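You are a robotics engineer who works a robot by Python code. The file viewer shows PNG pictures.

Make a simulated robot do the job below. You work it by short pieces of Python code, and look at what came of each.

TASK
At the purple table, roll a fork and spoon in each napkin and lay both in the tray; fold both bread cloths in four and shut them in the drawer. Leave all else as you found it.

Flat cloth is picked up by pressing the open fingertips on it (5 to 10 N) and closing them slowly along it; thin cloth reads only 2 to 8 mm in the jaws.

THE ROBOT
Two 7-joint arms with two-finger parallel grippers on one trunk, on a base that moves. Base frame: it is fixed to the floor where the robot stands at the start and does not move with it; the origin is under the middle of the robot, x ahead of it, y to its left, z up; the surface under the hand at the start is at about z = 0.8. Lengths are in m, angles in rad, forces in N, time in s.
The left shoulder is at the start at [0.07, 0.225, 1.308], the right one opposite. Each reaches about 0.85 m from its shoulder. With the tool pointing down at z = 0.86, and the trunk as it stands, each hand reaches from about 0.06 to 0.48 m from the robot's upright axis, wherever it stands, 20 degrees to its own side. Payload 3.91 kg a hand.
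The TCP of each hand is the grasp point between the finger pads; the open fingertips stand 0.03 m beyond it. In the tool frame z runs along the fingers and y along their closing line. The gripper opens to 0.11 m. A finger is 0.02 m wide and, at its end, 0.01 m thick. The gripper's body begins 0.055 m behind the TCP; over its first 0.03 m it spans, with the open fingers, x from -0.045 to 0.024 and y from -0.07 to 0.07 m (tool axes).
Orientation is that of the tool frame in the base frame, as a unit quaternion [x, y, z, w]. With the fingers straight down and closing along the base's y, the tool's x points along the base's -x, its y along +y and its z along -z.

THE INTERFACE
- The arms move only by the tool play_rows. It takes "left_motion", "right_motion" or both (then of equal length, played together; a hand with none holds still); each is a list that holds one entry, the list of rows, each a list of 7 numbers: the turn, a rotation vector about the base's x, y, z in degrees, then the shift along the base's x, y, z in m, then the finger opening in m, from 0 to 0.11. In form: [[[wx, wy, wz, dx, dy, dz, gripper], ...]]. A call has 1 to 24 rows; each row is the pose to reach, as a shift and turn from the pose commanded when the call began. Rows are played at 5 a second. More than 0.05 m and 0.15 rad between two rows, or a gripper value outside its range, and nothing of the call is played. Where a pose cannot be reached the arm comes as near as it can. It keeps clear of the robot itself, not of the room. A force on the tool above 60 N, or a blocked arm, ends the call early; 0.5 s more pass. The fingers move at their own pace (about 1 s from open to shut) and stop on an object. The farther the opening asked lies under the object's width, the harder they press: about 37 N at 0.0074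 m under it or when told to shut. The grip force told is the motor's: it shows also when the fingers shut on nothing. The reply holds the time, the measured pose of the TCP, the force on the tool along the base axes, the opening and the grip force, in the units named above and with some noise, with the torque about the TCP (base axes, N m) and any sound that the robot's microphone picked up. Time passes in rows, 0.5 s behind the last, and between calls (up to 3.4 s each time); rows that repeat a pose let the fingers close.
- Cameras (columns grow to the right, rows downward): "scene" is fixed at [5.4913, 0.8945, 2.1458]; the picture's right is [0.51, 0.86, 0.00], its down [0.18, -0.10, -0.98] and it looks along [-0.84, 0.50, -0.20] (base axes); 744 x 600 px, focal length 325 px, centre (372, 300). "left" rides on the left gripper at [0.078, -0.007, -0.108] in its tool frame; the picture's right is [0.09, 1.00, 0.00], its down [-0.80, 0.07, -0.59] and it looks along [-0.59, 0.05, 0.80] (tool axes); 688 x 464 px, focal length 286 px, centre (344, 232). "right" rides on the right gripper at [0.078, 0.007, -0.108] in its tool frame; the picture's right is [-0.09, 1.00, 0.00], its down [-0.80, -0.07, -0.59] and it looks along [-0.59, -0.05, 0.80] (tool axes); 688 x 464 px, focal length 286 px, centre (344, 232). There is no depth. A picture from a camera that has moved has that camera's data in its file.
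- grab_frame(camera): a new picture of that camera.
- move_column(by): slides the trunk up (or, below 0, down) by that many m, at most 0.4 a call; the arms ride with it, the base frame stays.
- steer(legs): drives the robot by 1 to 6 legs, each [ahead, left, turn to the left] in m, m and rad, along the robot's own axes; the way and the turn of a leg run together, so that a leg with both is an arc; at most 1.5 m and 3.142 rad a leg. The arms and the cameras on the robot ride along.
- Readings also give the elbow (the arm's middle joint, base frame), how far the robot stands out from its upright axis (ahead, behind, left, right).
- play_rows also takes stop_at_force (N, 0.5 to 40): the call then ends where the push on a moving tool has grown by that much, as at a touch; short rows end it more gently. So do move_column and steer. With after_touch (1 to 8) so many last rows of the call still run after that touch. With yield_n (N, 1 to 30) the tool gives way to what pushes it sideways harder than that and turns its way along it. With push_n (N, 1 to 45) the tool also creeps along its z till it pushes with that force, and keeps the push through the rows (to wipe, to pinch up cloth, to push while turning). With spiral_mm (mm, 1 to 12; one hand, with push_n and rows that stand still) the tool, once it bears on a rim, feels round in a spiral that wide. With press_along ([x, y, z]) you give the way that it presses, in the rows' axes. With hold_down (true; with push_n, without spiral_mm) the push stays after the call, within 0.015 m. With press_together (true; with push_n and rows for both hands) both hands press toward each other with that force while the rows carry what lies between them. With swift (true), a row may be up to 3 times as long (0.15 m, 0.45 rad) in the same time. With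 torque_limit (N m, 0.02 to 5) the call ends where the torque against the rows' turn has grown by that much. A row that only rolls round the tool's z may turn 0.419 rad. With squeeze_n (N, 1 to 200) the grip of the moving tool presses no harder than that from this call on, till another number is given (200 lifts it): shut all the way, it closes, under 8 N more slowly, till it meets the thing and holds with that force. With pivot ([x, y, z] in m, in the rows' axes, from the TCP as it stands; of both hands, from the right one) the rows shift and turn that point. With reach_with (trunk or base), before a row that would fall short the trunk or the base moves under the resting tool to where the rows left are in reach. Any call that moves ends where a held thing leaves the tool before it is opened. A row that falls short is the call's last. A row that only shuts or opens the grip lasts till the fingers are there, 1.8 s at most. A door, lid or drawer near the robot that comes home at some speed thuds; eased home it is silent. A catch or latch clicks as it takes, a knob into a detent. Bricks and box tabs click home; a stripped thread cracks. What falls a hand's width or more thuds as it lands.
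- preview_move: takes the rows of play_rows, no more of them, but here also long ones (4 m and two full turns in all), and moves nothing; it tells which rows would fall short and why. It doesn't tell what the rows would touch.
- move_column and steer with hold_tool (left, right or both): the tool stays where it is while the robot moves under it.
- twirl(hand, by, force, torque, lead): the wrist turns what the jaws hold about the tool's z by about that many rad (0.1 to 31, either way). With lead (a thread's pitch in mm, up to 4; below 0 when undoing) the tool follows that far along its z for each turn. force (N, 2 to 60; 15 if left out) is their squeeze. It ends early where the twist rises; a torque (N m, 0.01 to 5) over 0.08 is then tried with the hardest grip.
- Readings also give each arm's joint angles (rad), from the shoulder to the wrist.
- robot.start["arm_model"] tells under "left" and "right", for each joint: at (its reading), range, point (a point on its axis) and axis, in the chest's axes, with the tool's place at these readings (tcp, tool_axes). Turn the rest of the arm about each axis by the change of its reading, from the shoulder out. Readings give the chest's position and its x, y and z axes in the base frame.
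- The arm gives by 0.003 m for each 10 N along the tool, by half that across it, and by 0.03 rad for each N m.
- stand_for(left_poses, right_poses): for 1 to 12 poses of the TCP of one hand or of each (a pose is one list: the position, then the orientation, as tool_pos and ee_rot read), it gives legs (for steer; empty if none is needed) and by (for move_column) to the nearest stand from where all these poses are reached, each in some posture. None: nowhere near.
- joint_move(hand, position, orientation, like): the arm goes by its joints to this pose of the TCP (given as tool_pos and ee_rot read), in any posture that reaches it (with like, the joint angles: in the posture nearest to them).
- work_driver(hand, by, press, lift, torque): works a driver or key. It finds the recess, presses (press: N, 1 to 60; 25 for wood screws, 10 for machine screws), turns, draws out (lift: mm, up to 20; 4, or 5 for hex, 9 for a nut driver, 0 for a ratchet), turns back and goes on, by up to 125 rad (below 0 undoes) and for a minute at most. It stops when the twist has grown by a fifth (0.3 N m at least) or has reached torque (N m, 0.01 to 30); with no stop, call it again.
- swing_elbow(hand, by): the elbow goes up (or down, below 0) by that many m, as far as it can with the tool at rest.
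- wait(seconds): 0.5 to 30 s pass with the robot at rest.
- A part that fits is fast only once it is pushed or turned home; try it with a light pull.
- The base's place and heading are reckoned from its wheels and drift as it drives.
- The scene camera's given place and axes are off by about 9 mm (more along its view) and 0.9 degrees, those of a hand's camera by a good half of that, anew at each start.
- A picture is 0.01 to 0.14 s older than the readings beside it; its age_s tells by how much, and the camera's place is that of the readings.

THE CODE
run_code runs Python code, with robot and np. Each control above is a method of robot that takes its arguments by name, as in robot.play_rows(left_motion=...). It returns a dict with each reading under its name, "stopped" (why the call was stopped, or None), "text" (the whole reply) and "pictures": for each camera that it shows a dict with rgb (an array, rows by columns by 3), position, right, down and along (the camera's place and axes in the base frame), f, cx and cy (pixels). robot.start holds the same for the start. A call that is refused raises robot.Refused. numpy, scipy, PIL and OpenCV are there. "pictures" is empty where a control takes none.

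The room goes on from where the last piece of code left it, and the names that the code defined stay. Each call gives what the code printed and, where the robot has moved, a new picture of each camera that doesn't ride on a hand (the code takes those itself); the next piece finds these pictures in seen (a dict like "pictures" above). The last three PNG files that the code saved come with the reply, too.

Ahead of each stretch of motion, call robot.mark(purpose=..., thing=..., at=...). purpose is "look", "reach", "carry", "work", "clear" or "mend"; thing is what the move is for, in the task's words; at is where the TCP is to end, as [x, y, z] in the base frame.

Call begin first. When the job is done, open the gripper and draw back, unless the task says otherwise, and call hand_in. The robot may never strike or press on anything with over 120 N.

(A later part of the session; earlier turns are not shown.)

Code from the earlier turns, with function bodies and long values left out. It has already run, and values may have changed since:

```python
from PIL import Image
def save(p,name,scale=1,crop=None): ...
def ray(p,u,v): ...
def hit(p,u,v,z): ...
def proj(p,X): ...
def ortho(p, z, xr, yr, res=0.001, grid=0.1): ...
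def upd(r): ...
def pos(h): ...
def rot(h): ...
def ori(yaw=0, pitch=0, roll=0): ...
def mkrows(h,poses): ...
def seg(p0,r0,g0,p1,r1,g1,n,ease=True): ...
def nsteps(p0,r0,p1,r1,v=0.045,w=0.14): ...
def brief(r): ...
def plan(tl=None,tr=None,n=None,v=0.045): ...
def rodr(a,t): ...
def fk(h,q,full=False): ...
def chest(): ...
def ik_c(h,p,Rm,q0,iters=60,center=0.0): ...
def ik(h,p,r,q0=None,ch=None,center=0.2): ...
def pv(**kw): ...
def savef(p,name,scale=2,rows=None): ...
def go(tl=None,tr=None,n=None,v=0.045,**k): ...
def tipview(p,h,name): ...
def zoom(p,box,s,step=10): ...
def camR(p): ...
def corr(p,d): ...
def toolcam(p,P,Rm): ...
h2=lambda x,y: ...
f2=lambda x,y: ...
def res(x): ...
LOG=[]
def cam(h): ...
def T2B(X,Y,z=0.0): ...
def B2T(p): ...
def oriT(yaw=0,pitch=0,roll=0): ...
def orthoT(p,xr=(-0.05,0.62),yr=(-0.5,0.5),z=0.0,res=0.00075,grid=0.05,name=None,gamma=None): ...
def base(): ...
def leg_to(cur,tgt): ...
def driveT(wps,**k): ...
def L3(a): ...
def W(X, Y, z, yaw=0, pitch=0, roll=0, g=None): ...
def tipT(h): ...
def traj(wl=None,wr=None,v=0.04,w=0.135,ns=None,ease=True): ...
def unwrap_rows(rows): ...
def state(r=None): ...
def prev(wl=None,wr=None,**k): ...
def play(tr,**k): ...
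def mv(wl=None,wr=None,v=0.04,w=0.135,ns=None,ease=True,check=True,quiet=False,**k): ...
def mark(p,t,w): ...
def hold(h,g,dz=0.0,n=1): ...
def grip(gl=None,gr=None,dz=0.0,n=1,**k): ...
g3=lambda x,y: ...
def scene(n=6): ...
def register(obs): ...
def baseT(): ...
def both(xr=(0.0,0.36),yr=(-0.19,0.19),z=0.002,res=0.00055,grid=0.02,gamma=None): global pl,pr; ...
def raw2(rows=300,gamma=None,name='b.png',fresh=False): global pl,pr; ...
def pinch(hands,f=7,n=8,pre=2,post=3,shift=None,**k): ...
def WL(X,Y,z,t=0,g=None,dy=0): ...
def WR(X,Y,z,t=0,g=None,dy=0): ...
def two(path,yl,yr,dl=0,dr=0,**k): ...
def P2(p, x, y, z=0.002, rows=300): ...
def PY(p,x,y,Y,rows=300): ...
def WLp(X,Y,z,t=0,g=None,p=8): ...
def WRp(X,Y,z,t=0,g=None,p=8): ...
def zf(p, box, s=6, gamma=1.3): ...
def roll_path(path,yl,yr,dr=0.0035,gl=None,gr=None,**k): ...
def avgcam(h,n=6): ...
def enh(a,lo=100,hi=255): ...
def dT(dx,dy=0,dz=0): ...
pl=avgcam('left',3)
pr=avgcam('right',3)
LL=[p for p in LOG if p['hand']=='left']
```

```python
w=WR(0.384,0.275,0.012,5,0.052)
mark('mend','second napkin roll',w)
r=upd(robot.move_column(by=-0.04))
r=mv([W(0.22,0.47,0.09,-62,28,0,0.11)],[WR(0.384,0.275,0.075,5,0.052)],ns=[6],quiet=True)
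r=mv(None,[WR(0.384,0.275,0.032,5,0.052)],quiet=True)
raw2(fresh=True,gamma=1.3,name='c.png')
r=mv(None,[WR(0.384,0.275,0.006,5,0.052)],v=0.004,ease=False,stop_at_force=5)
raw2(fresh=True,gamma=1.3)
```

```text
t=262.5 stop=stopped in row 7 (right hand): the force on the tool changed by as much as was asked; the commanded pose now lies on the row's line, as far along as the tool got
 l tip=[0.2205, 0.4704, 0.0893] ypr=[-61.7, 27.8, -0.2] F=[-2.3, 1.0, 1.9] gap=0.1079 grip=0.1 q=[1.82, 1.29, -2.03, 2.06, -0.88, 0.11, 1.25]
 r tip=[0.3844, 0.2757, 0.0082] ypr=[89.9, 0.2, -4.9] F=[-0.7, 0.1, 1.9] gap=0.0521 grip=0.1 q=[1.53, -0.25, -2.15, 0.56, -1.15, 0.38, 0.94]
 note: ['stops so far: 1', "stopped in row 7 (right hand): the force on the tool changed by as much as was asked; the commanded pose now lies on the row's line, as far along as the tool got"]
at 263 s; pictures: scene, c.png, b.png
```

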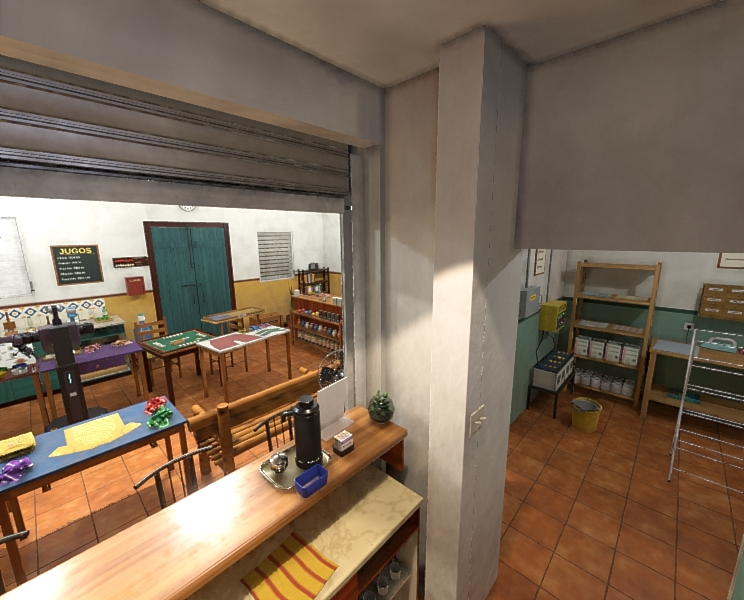

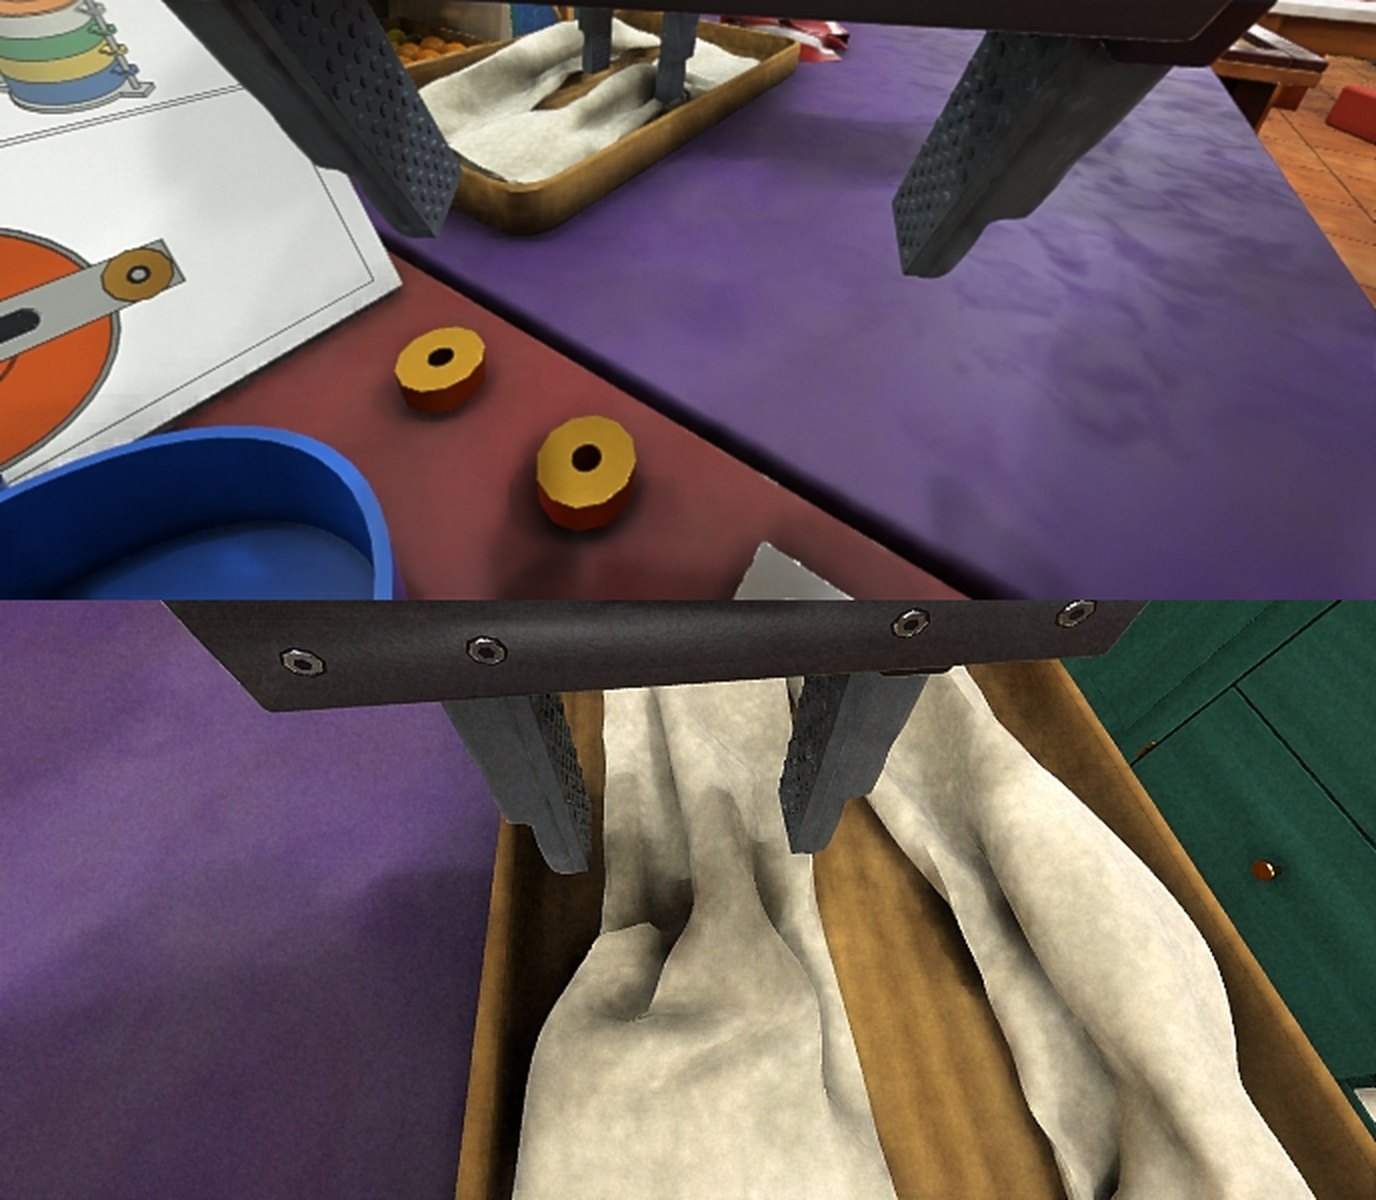

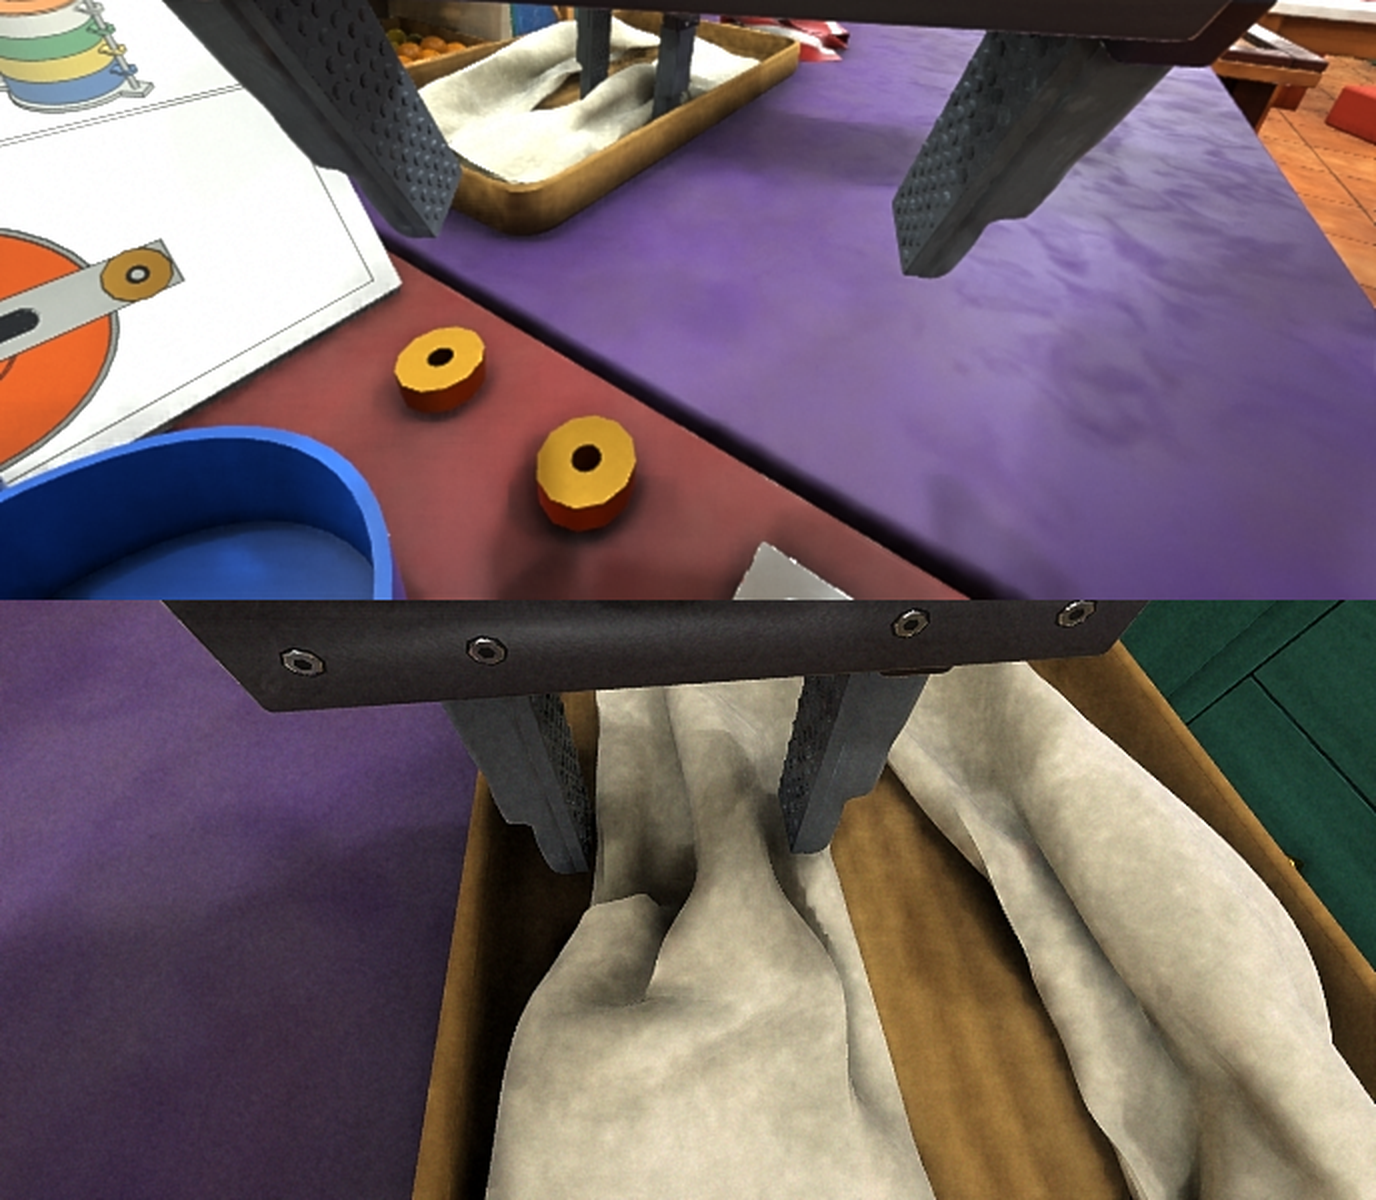

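```python
print(state())
raw2()
```

```text
t=262.5 stop=stopped in row 7 (right hand): the force on the tool changed by as much as was asked; the commanded pose now lies on the row's line, as far along as the tool got
 l tip=[0.2205, 0.4704, 0.0893] ypr=[-61.7, 27.8, -0.2] F=[-2.3, 1.0, 1.9] gap=0.1079 grip=0.1 q=[1.82, 1.29, -2.03, 2.06, -0.88, 0.11, 1.25]
 r tip=[0.3844, 0.2757, 0.0082] ypr=[89.9, 0.2, -4.9] F=[-0.7, 0.1, 1.9] gap=0.0521 grip=0.1 q=[1.53, -0.25, -2.15, 0.56, -1.15, 0.38, 0.94]
 note: ['stops so far: 1', "stopped in row 7 (right hand): the force on the tool changed by as much as was asked; the commanded pose now lies on the row's line, as far along as the tool got"]
None
at 263 s; pictures: b.png
```

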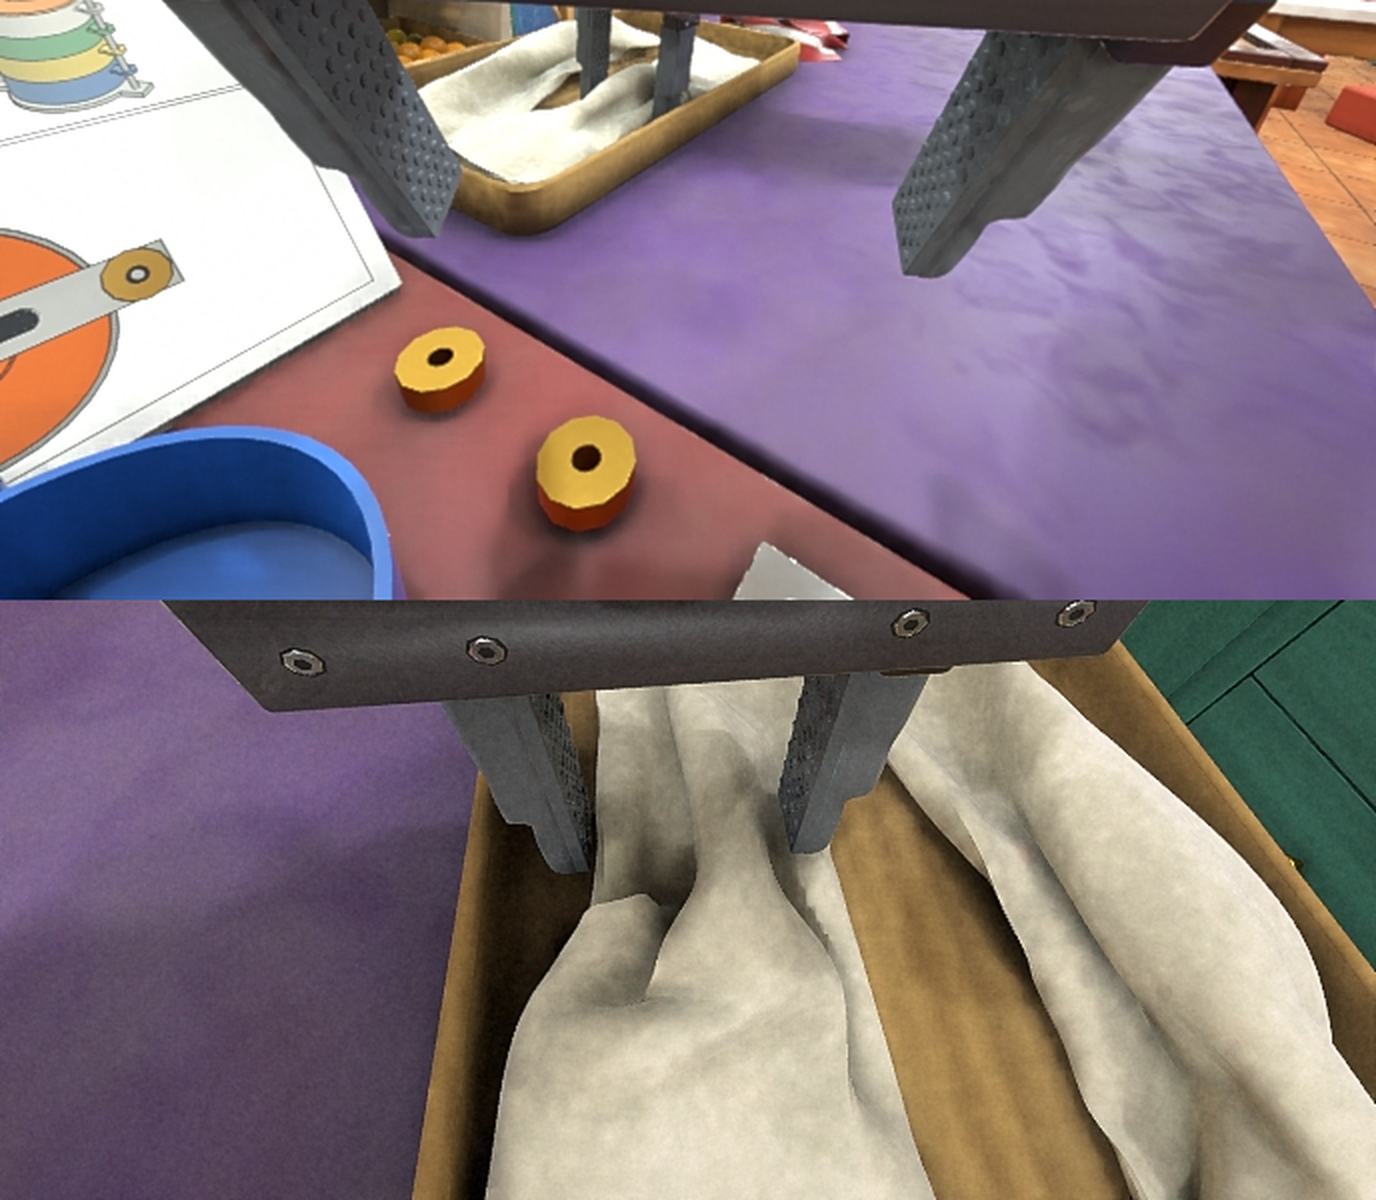

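```python
w=WR(0.385,0.2757,0.0105,5,0.0)
mark('mend','napkin roll (too loose): grip it to wind it tighter',w)
r=mv(None,[WR(0.3845,0.2757,0.0105,5,0.045),WR(0.385,0.2757,0.0105,5,0.0)],ns=[1,3],ease=False,squeeze_n=15)
raw2(fresh=True)
```

```text
t=266.7 stop=None
 l tip=[0.2206, 0.4704, 0.0894] ypr=[-61.7, 27.8, -0.2] F=[-2.6, 1.0, 1.5] gap=0.1079 grip=0.1 q=[1.82, 1.29, -2.03, 2.06, -0.88, 0.11, 1.25]
 r tip=[0.3849, 0.2749, 0.0114] ypr=[90.1, -0.4, -5.0] F=[-0.8, -0.9, 0.1] gap=0.0154 grip=12.3 q=[1.54, -0.25, -2.15, 0.55, -1.16, 0.38, 0.93]
 note: ['stops so far: 1']
at 267 s; pictures: scene, b.png
```

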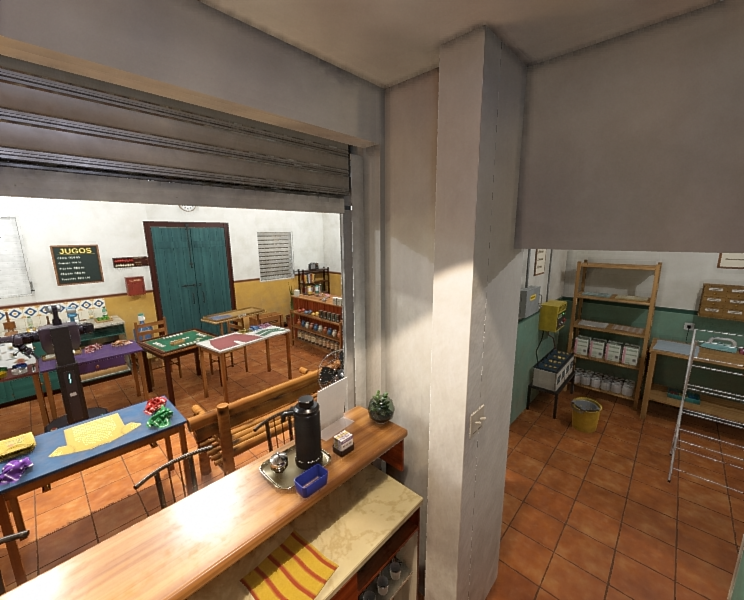

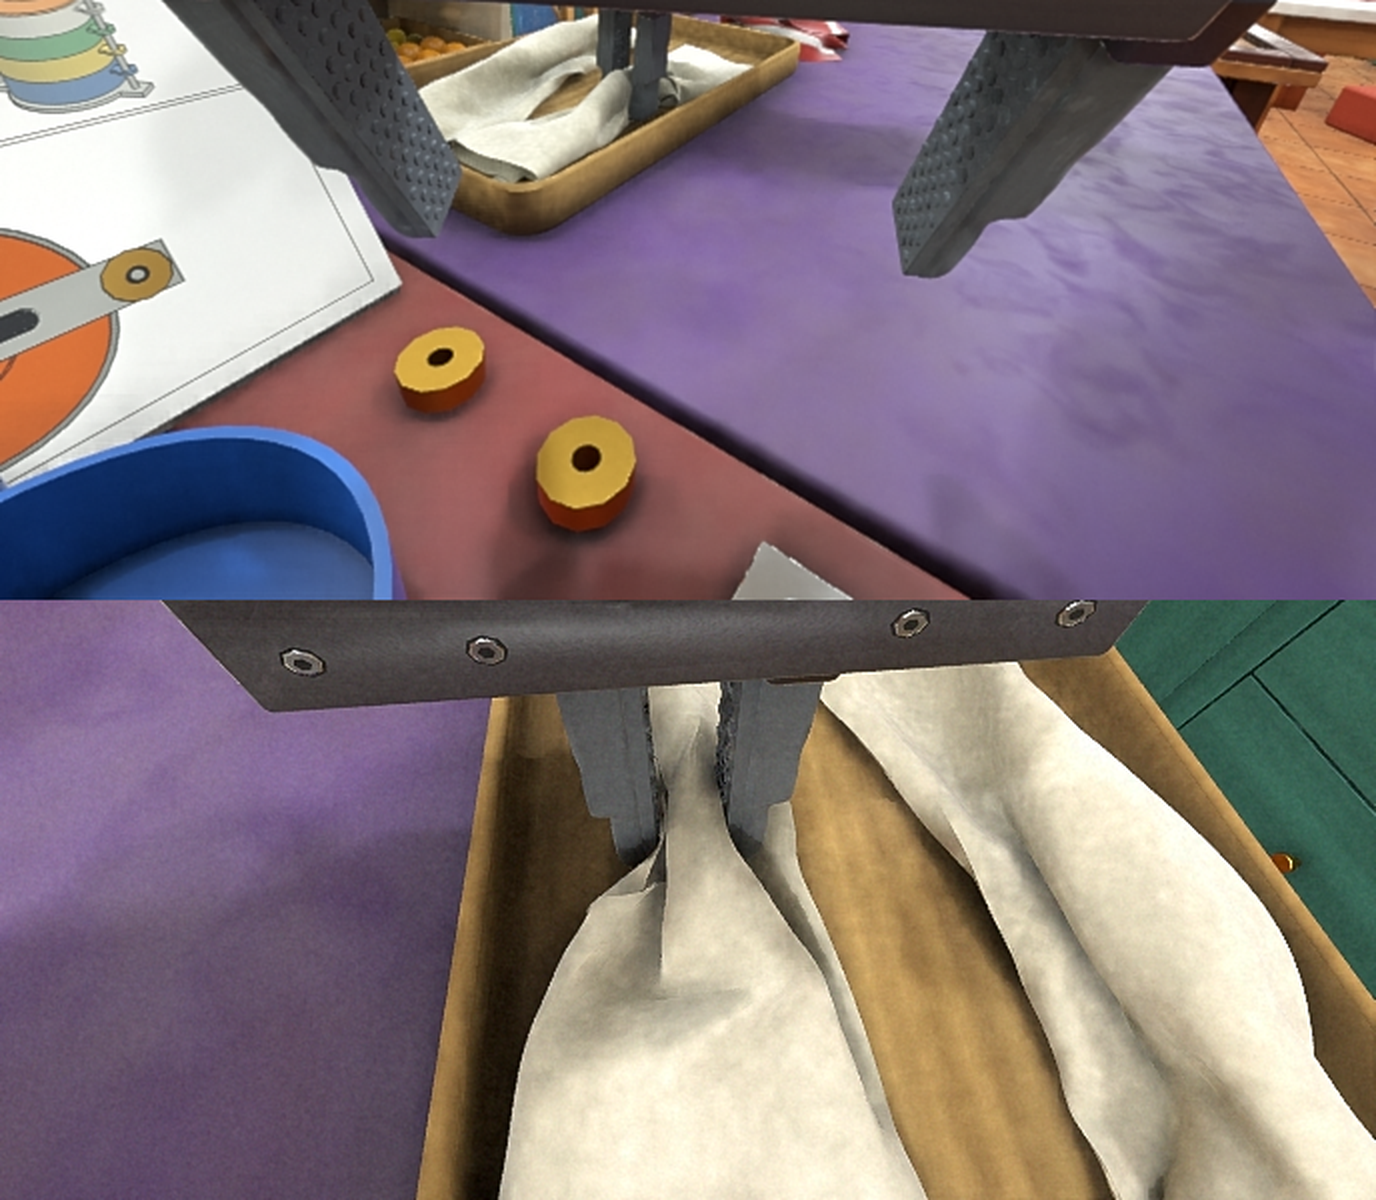

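```python
w=WR(0.37,0.2757,0.085,3)
mark('mend','napkin roll: lift out of the tray to wind it tighter',w)
r=mv(None,[WR(0.385,0.2757,0.04,5),w],v=0.02,squeeze_n=25)
raw2(fresh=True)
```

```text
t=269.5 stop=None
 l tip=[0.2208, 0.4705, 0.0893] ypr=[-61.7, 27.8, -0.2] F=[-1.8, 1.9, 1.2] gap=0.1079 grip=0.1 q=[1.82, 1.29, -2.03, 2.06, -0.88, 0.11, 1.25]
 r tip=[0.3688, 0.2756, 0.085] ypr=[90.0, 0.4, -2.8] F=[-1.3, 0.6, -1.1] gap=0.0114 grip=20.2 q=[1.69, -0.15, -2.01, 0.76, -1.29, 0.37, 0.96]
 note: ['stops so far: 1']
at 270 s; pictures: scene, b.png
```

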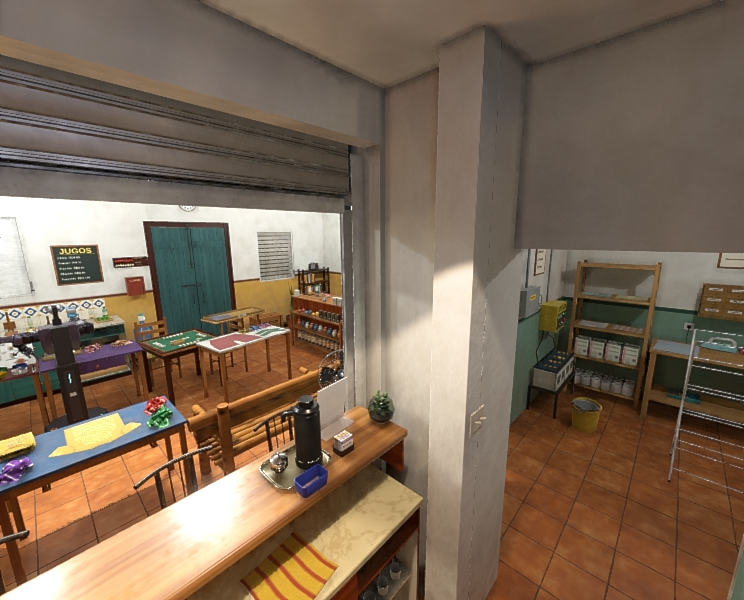

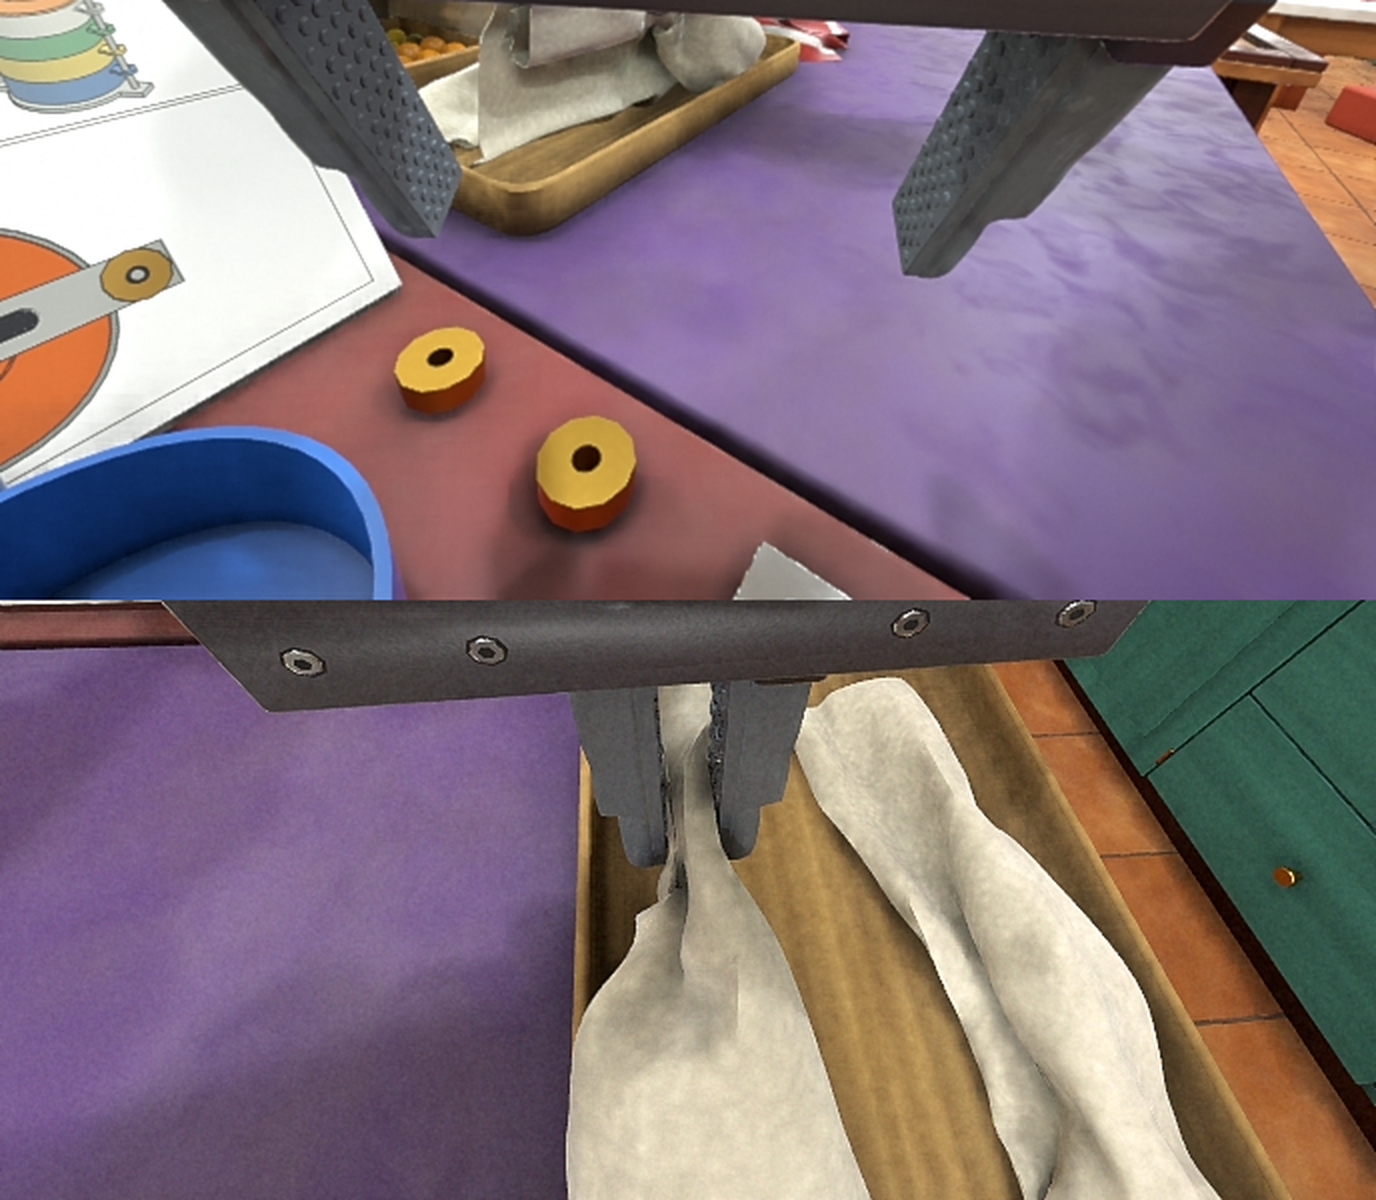

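```python
w=WR(0.065,0.2757,0.008,0)
mark('mend','napkin roll: lay it on the table with its tail out',w)
r=mv(None,[WR(0.35,0.2757,0.10,2),WR(0.28,0.2757,0.10,0),WR(0.17,0.2757,0.085,0)],v=0.03)
raw2(fresh=True)
```

```text
t=272.5 stop=None
 l tip=[0.2206, 0.4704, 0.0894] ypr=[-61.7, 27.8, -0.2] F=[-2.8, 0.1, 1.4] gap=0.1079 grip=0.0 q=[1.82, 1.29, -2.04, 2.06, -0.88, 0.11, 1.25]
 r tip=[0.1709, 0.2766, 0.0847] ypr=[90.0, -0.0, -0.3] F=[-0.1, 0.2, -0.6] gap=0.0114 grip=19.6 q=[1.84, 0.13, -1.93, 1.76, -1.21, 0.19, 1.63]
 note: ['stops so far: 1']
at 273 s; pictures: scene, b.png
```

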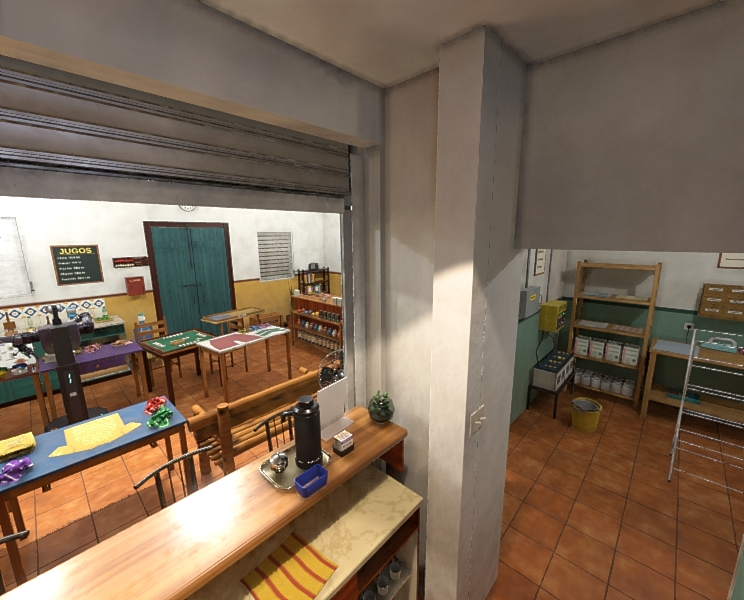

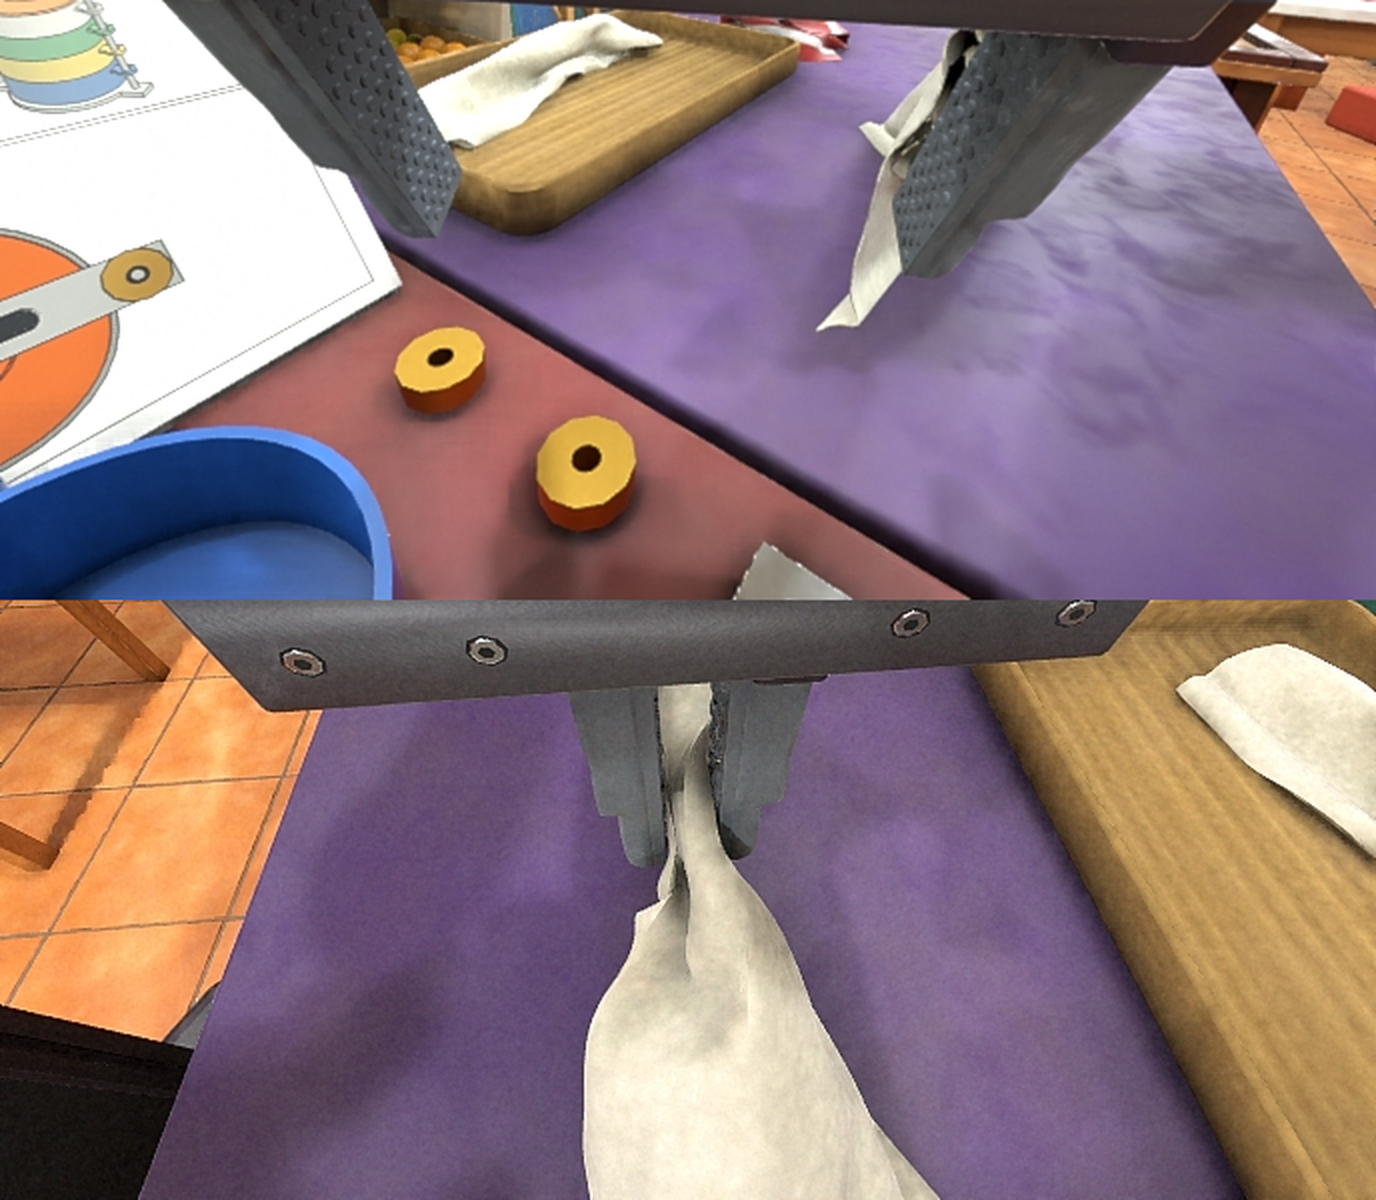

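```python
r=mv(None,[WR(0.12,0.2757,0.045,0),WR(0.08,0.2757,0.015,0),WR(0.065,0.2757,0.007,0)],v=0.02)
raw2(fresh=True)
```

```text
t=279.5 stop=None
 l tip=[0.2203, 0.4707, 0.0892] ypr=[-61.7, 27.8, -0.2] F=[-2.5, -0.2, 1.3] gap=0.1079 grip=0.0 q=[1.82, 1.28, -2.04, 2.06, -0.88, 0.11, 1.25]
 r tip=[0.0658, 0.2774, 0.0132] ypr=[90.3, 0.4, 0.0] F=[-3.8, -4.0, 15.9] gap=0.0061 grip=20.9 q=[1.68, 0.08, -1.99, 1.98, -1.14, -0.07, 1.87]
 note: ['stops so far: 1']
at 280 s; pictures: scene, b.png
```

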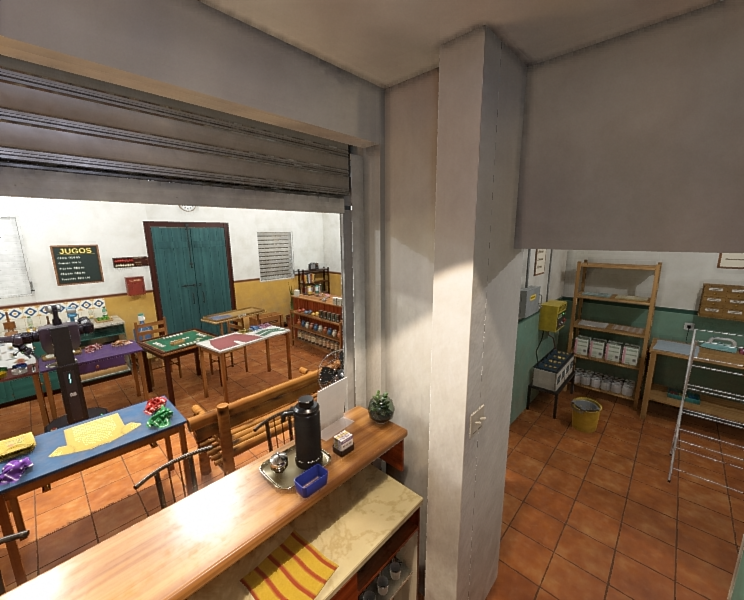

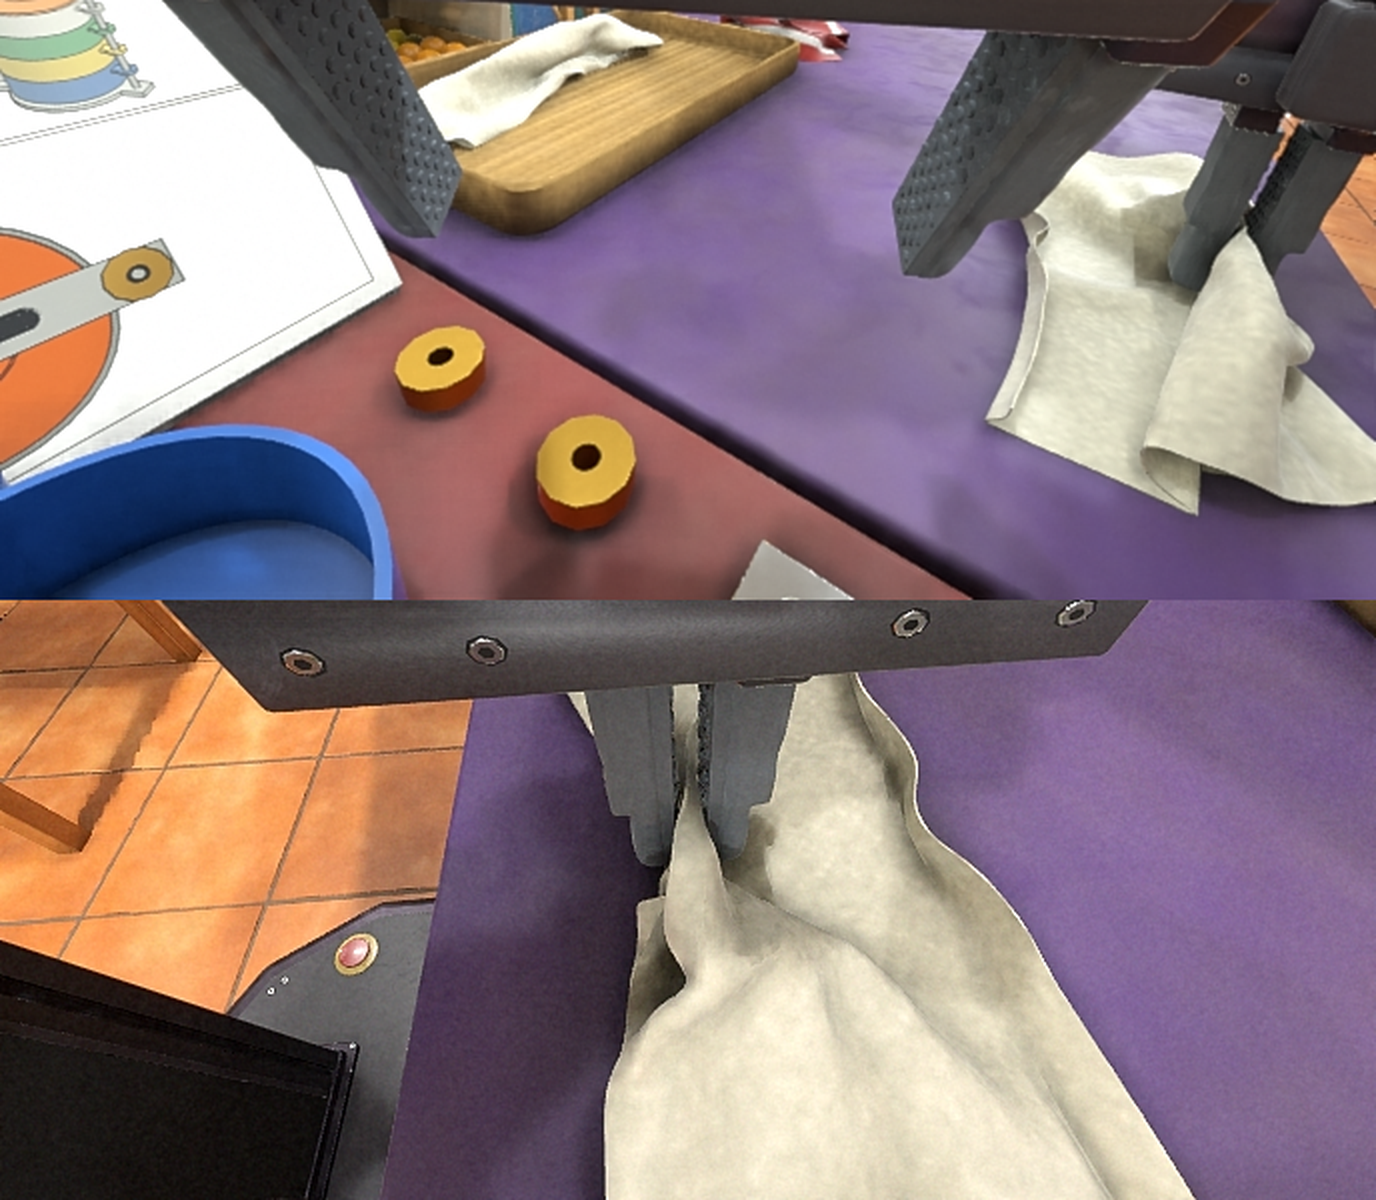

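```python
w=WR(0.2,0.285,0.10,0,0.06)
mark('clear','napkin roll',w)
r=mv(None,[WR(0.066,0.277,0.016,0,0.02),WR(0.066,0.277,0.02,0,0.035),WR(0.068,0.277,0.055,0,0.045),WR(0.12,0.28,0.11,0,0.055)],ns=[2,2,2,2],ease=False)
raw2(fresh=True)
both((0.0,0.36),(0.08,0.46))
```

```text
t=283.4 stop=None
 l tip=[0.2206, 0.4704, 0.0895] ypr=[-61.7, 27.8, -0.2] F=[-0.9, 0.4, 1.1] gap=0.1079 grip=0.1 q=[1.82, 1.29, -2.04, 2.06, -0.88, 0.11, 1.25]
 r tip=[0.1188, 0.2768, 0.1036] ypr=[89.7, -0.5, 0.5] F=[0.0, -0.3, -1.2] gap=0.0545 grip=0.1 q=[1.91, 0.13, -1.9, 1.94, -1.2, 0.22, 1.8]
 note: ['stops so far: 1']
at 283 s; pictures: scene, b.png, a.png
```

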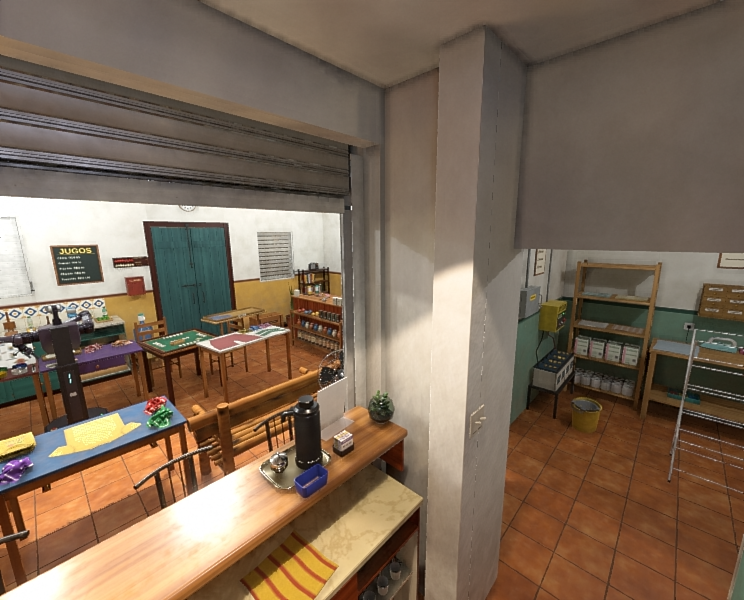

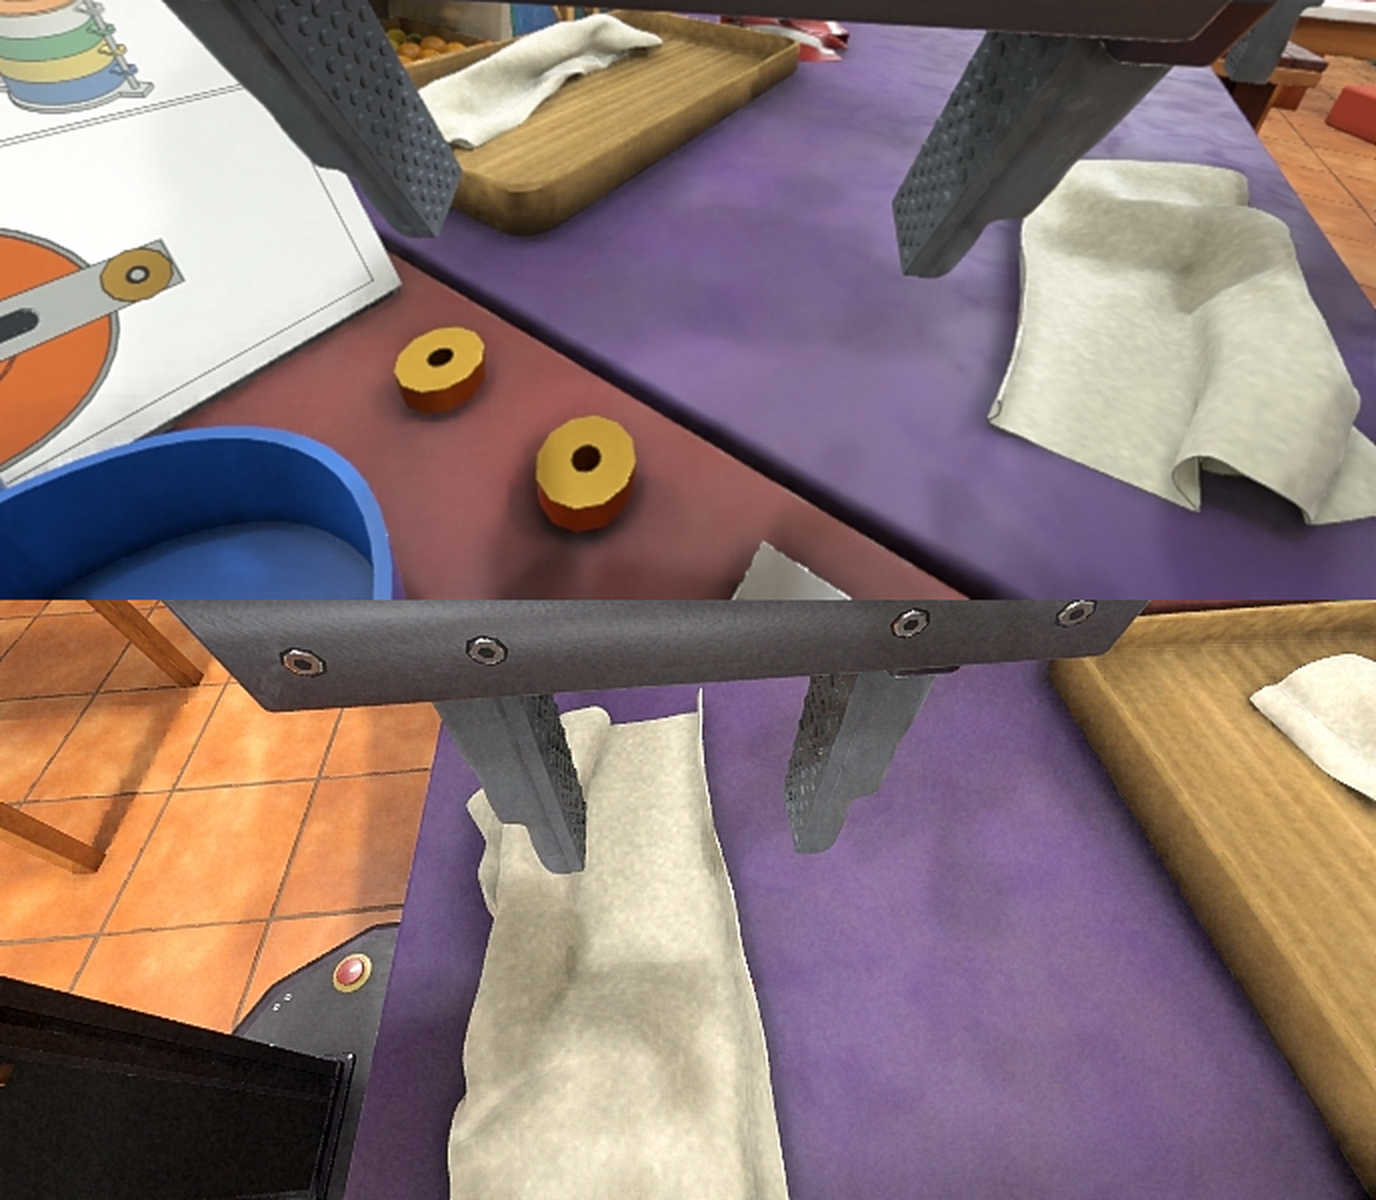

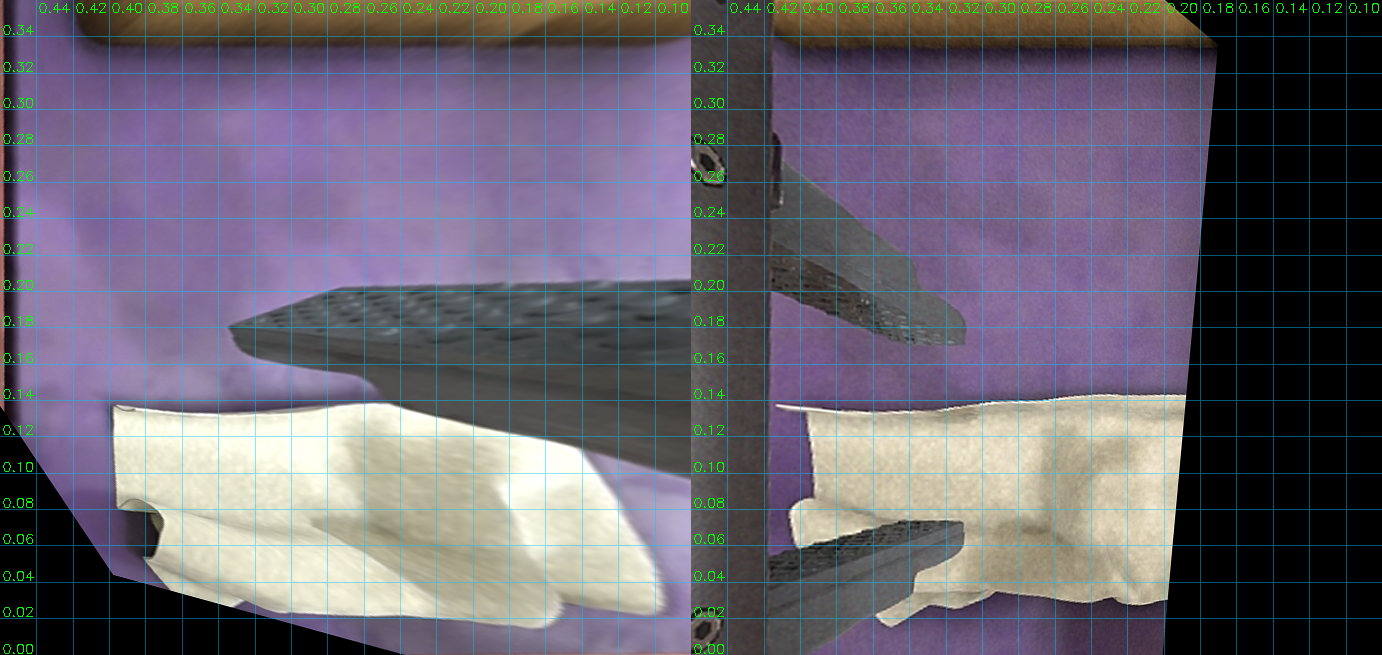

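```python
wl=WLp(0.133,0.378,0.055,0,0.03); wr=WRp(0.137,0.162,0.055,0,0.03)
mark('reach','napkin tail hem',wl)
r=mv([wl],[wr])
raw2(fresh=True)
both((0.0,0.2),(0.08,0.46))
```

```text
t=287.8 stop=None
 l tip=[0.1326, 0.3787, 0.0554] ypr=[-89.9, 8.0, -0.2] F=[-1.1, 1.7, 1.2] gap=0.0479 grip=0.1 q=[1.8, 0.79, -2.04, 2.17, -1.1, -0.0, 1.34]
 r tip=[0.1371, 0.1626, 0.0551] ypr=[89.8, 7.8, -0.2] F=[-0.5, 1.1, -0.3] gap=0.0296 grip=0.1 q=[1.86, 0.62, -2.1, 2.14, -1.01, 0.02, 1.48]
 note: ['stops so far: 1']
at 289 s; pictures: scene, b.png, a.png
```

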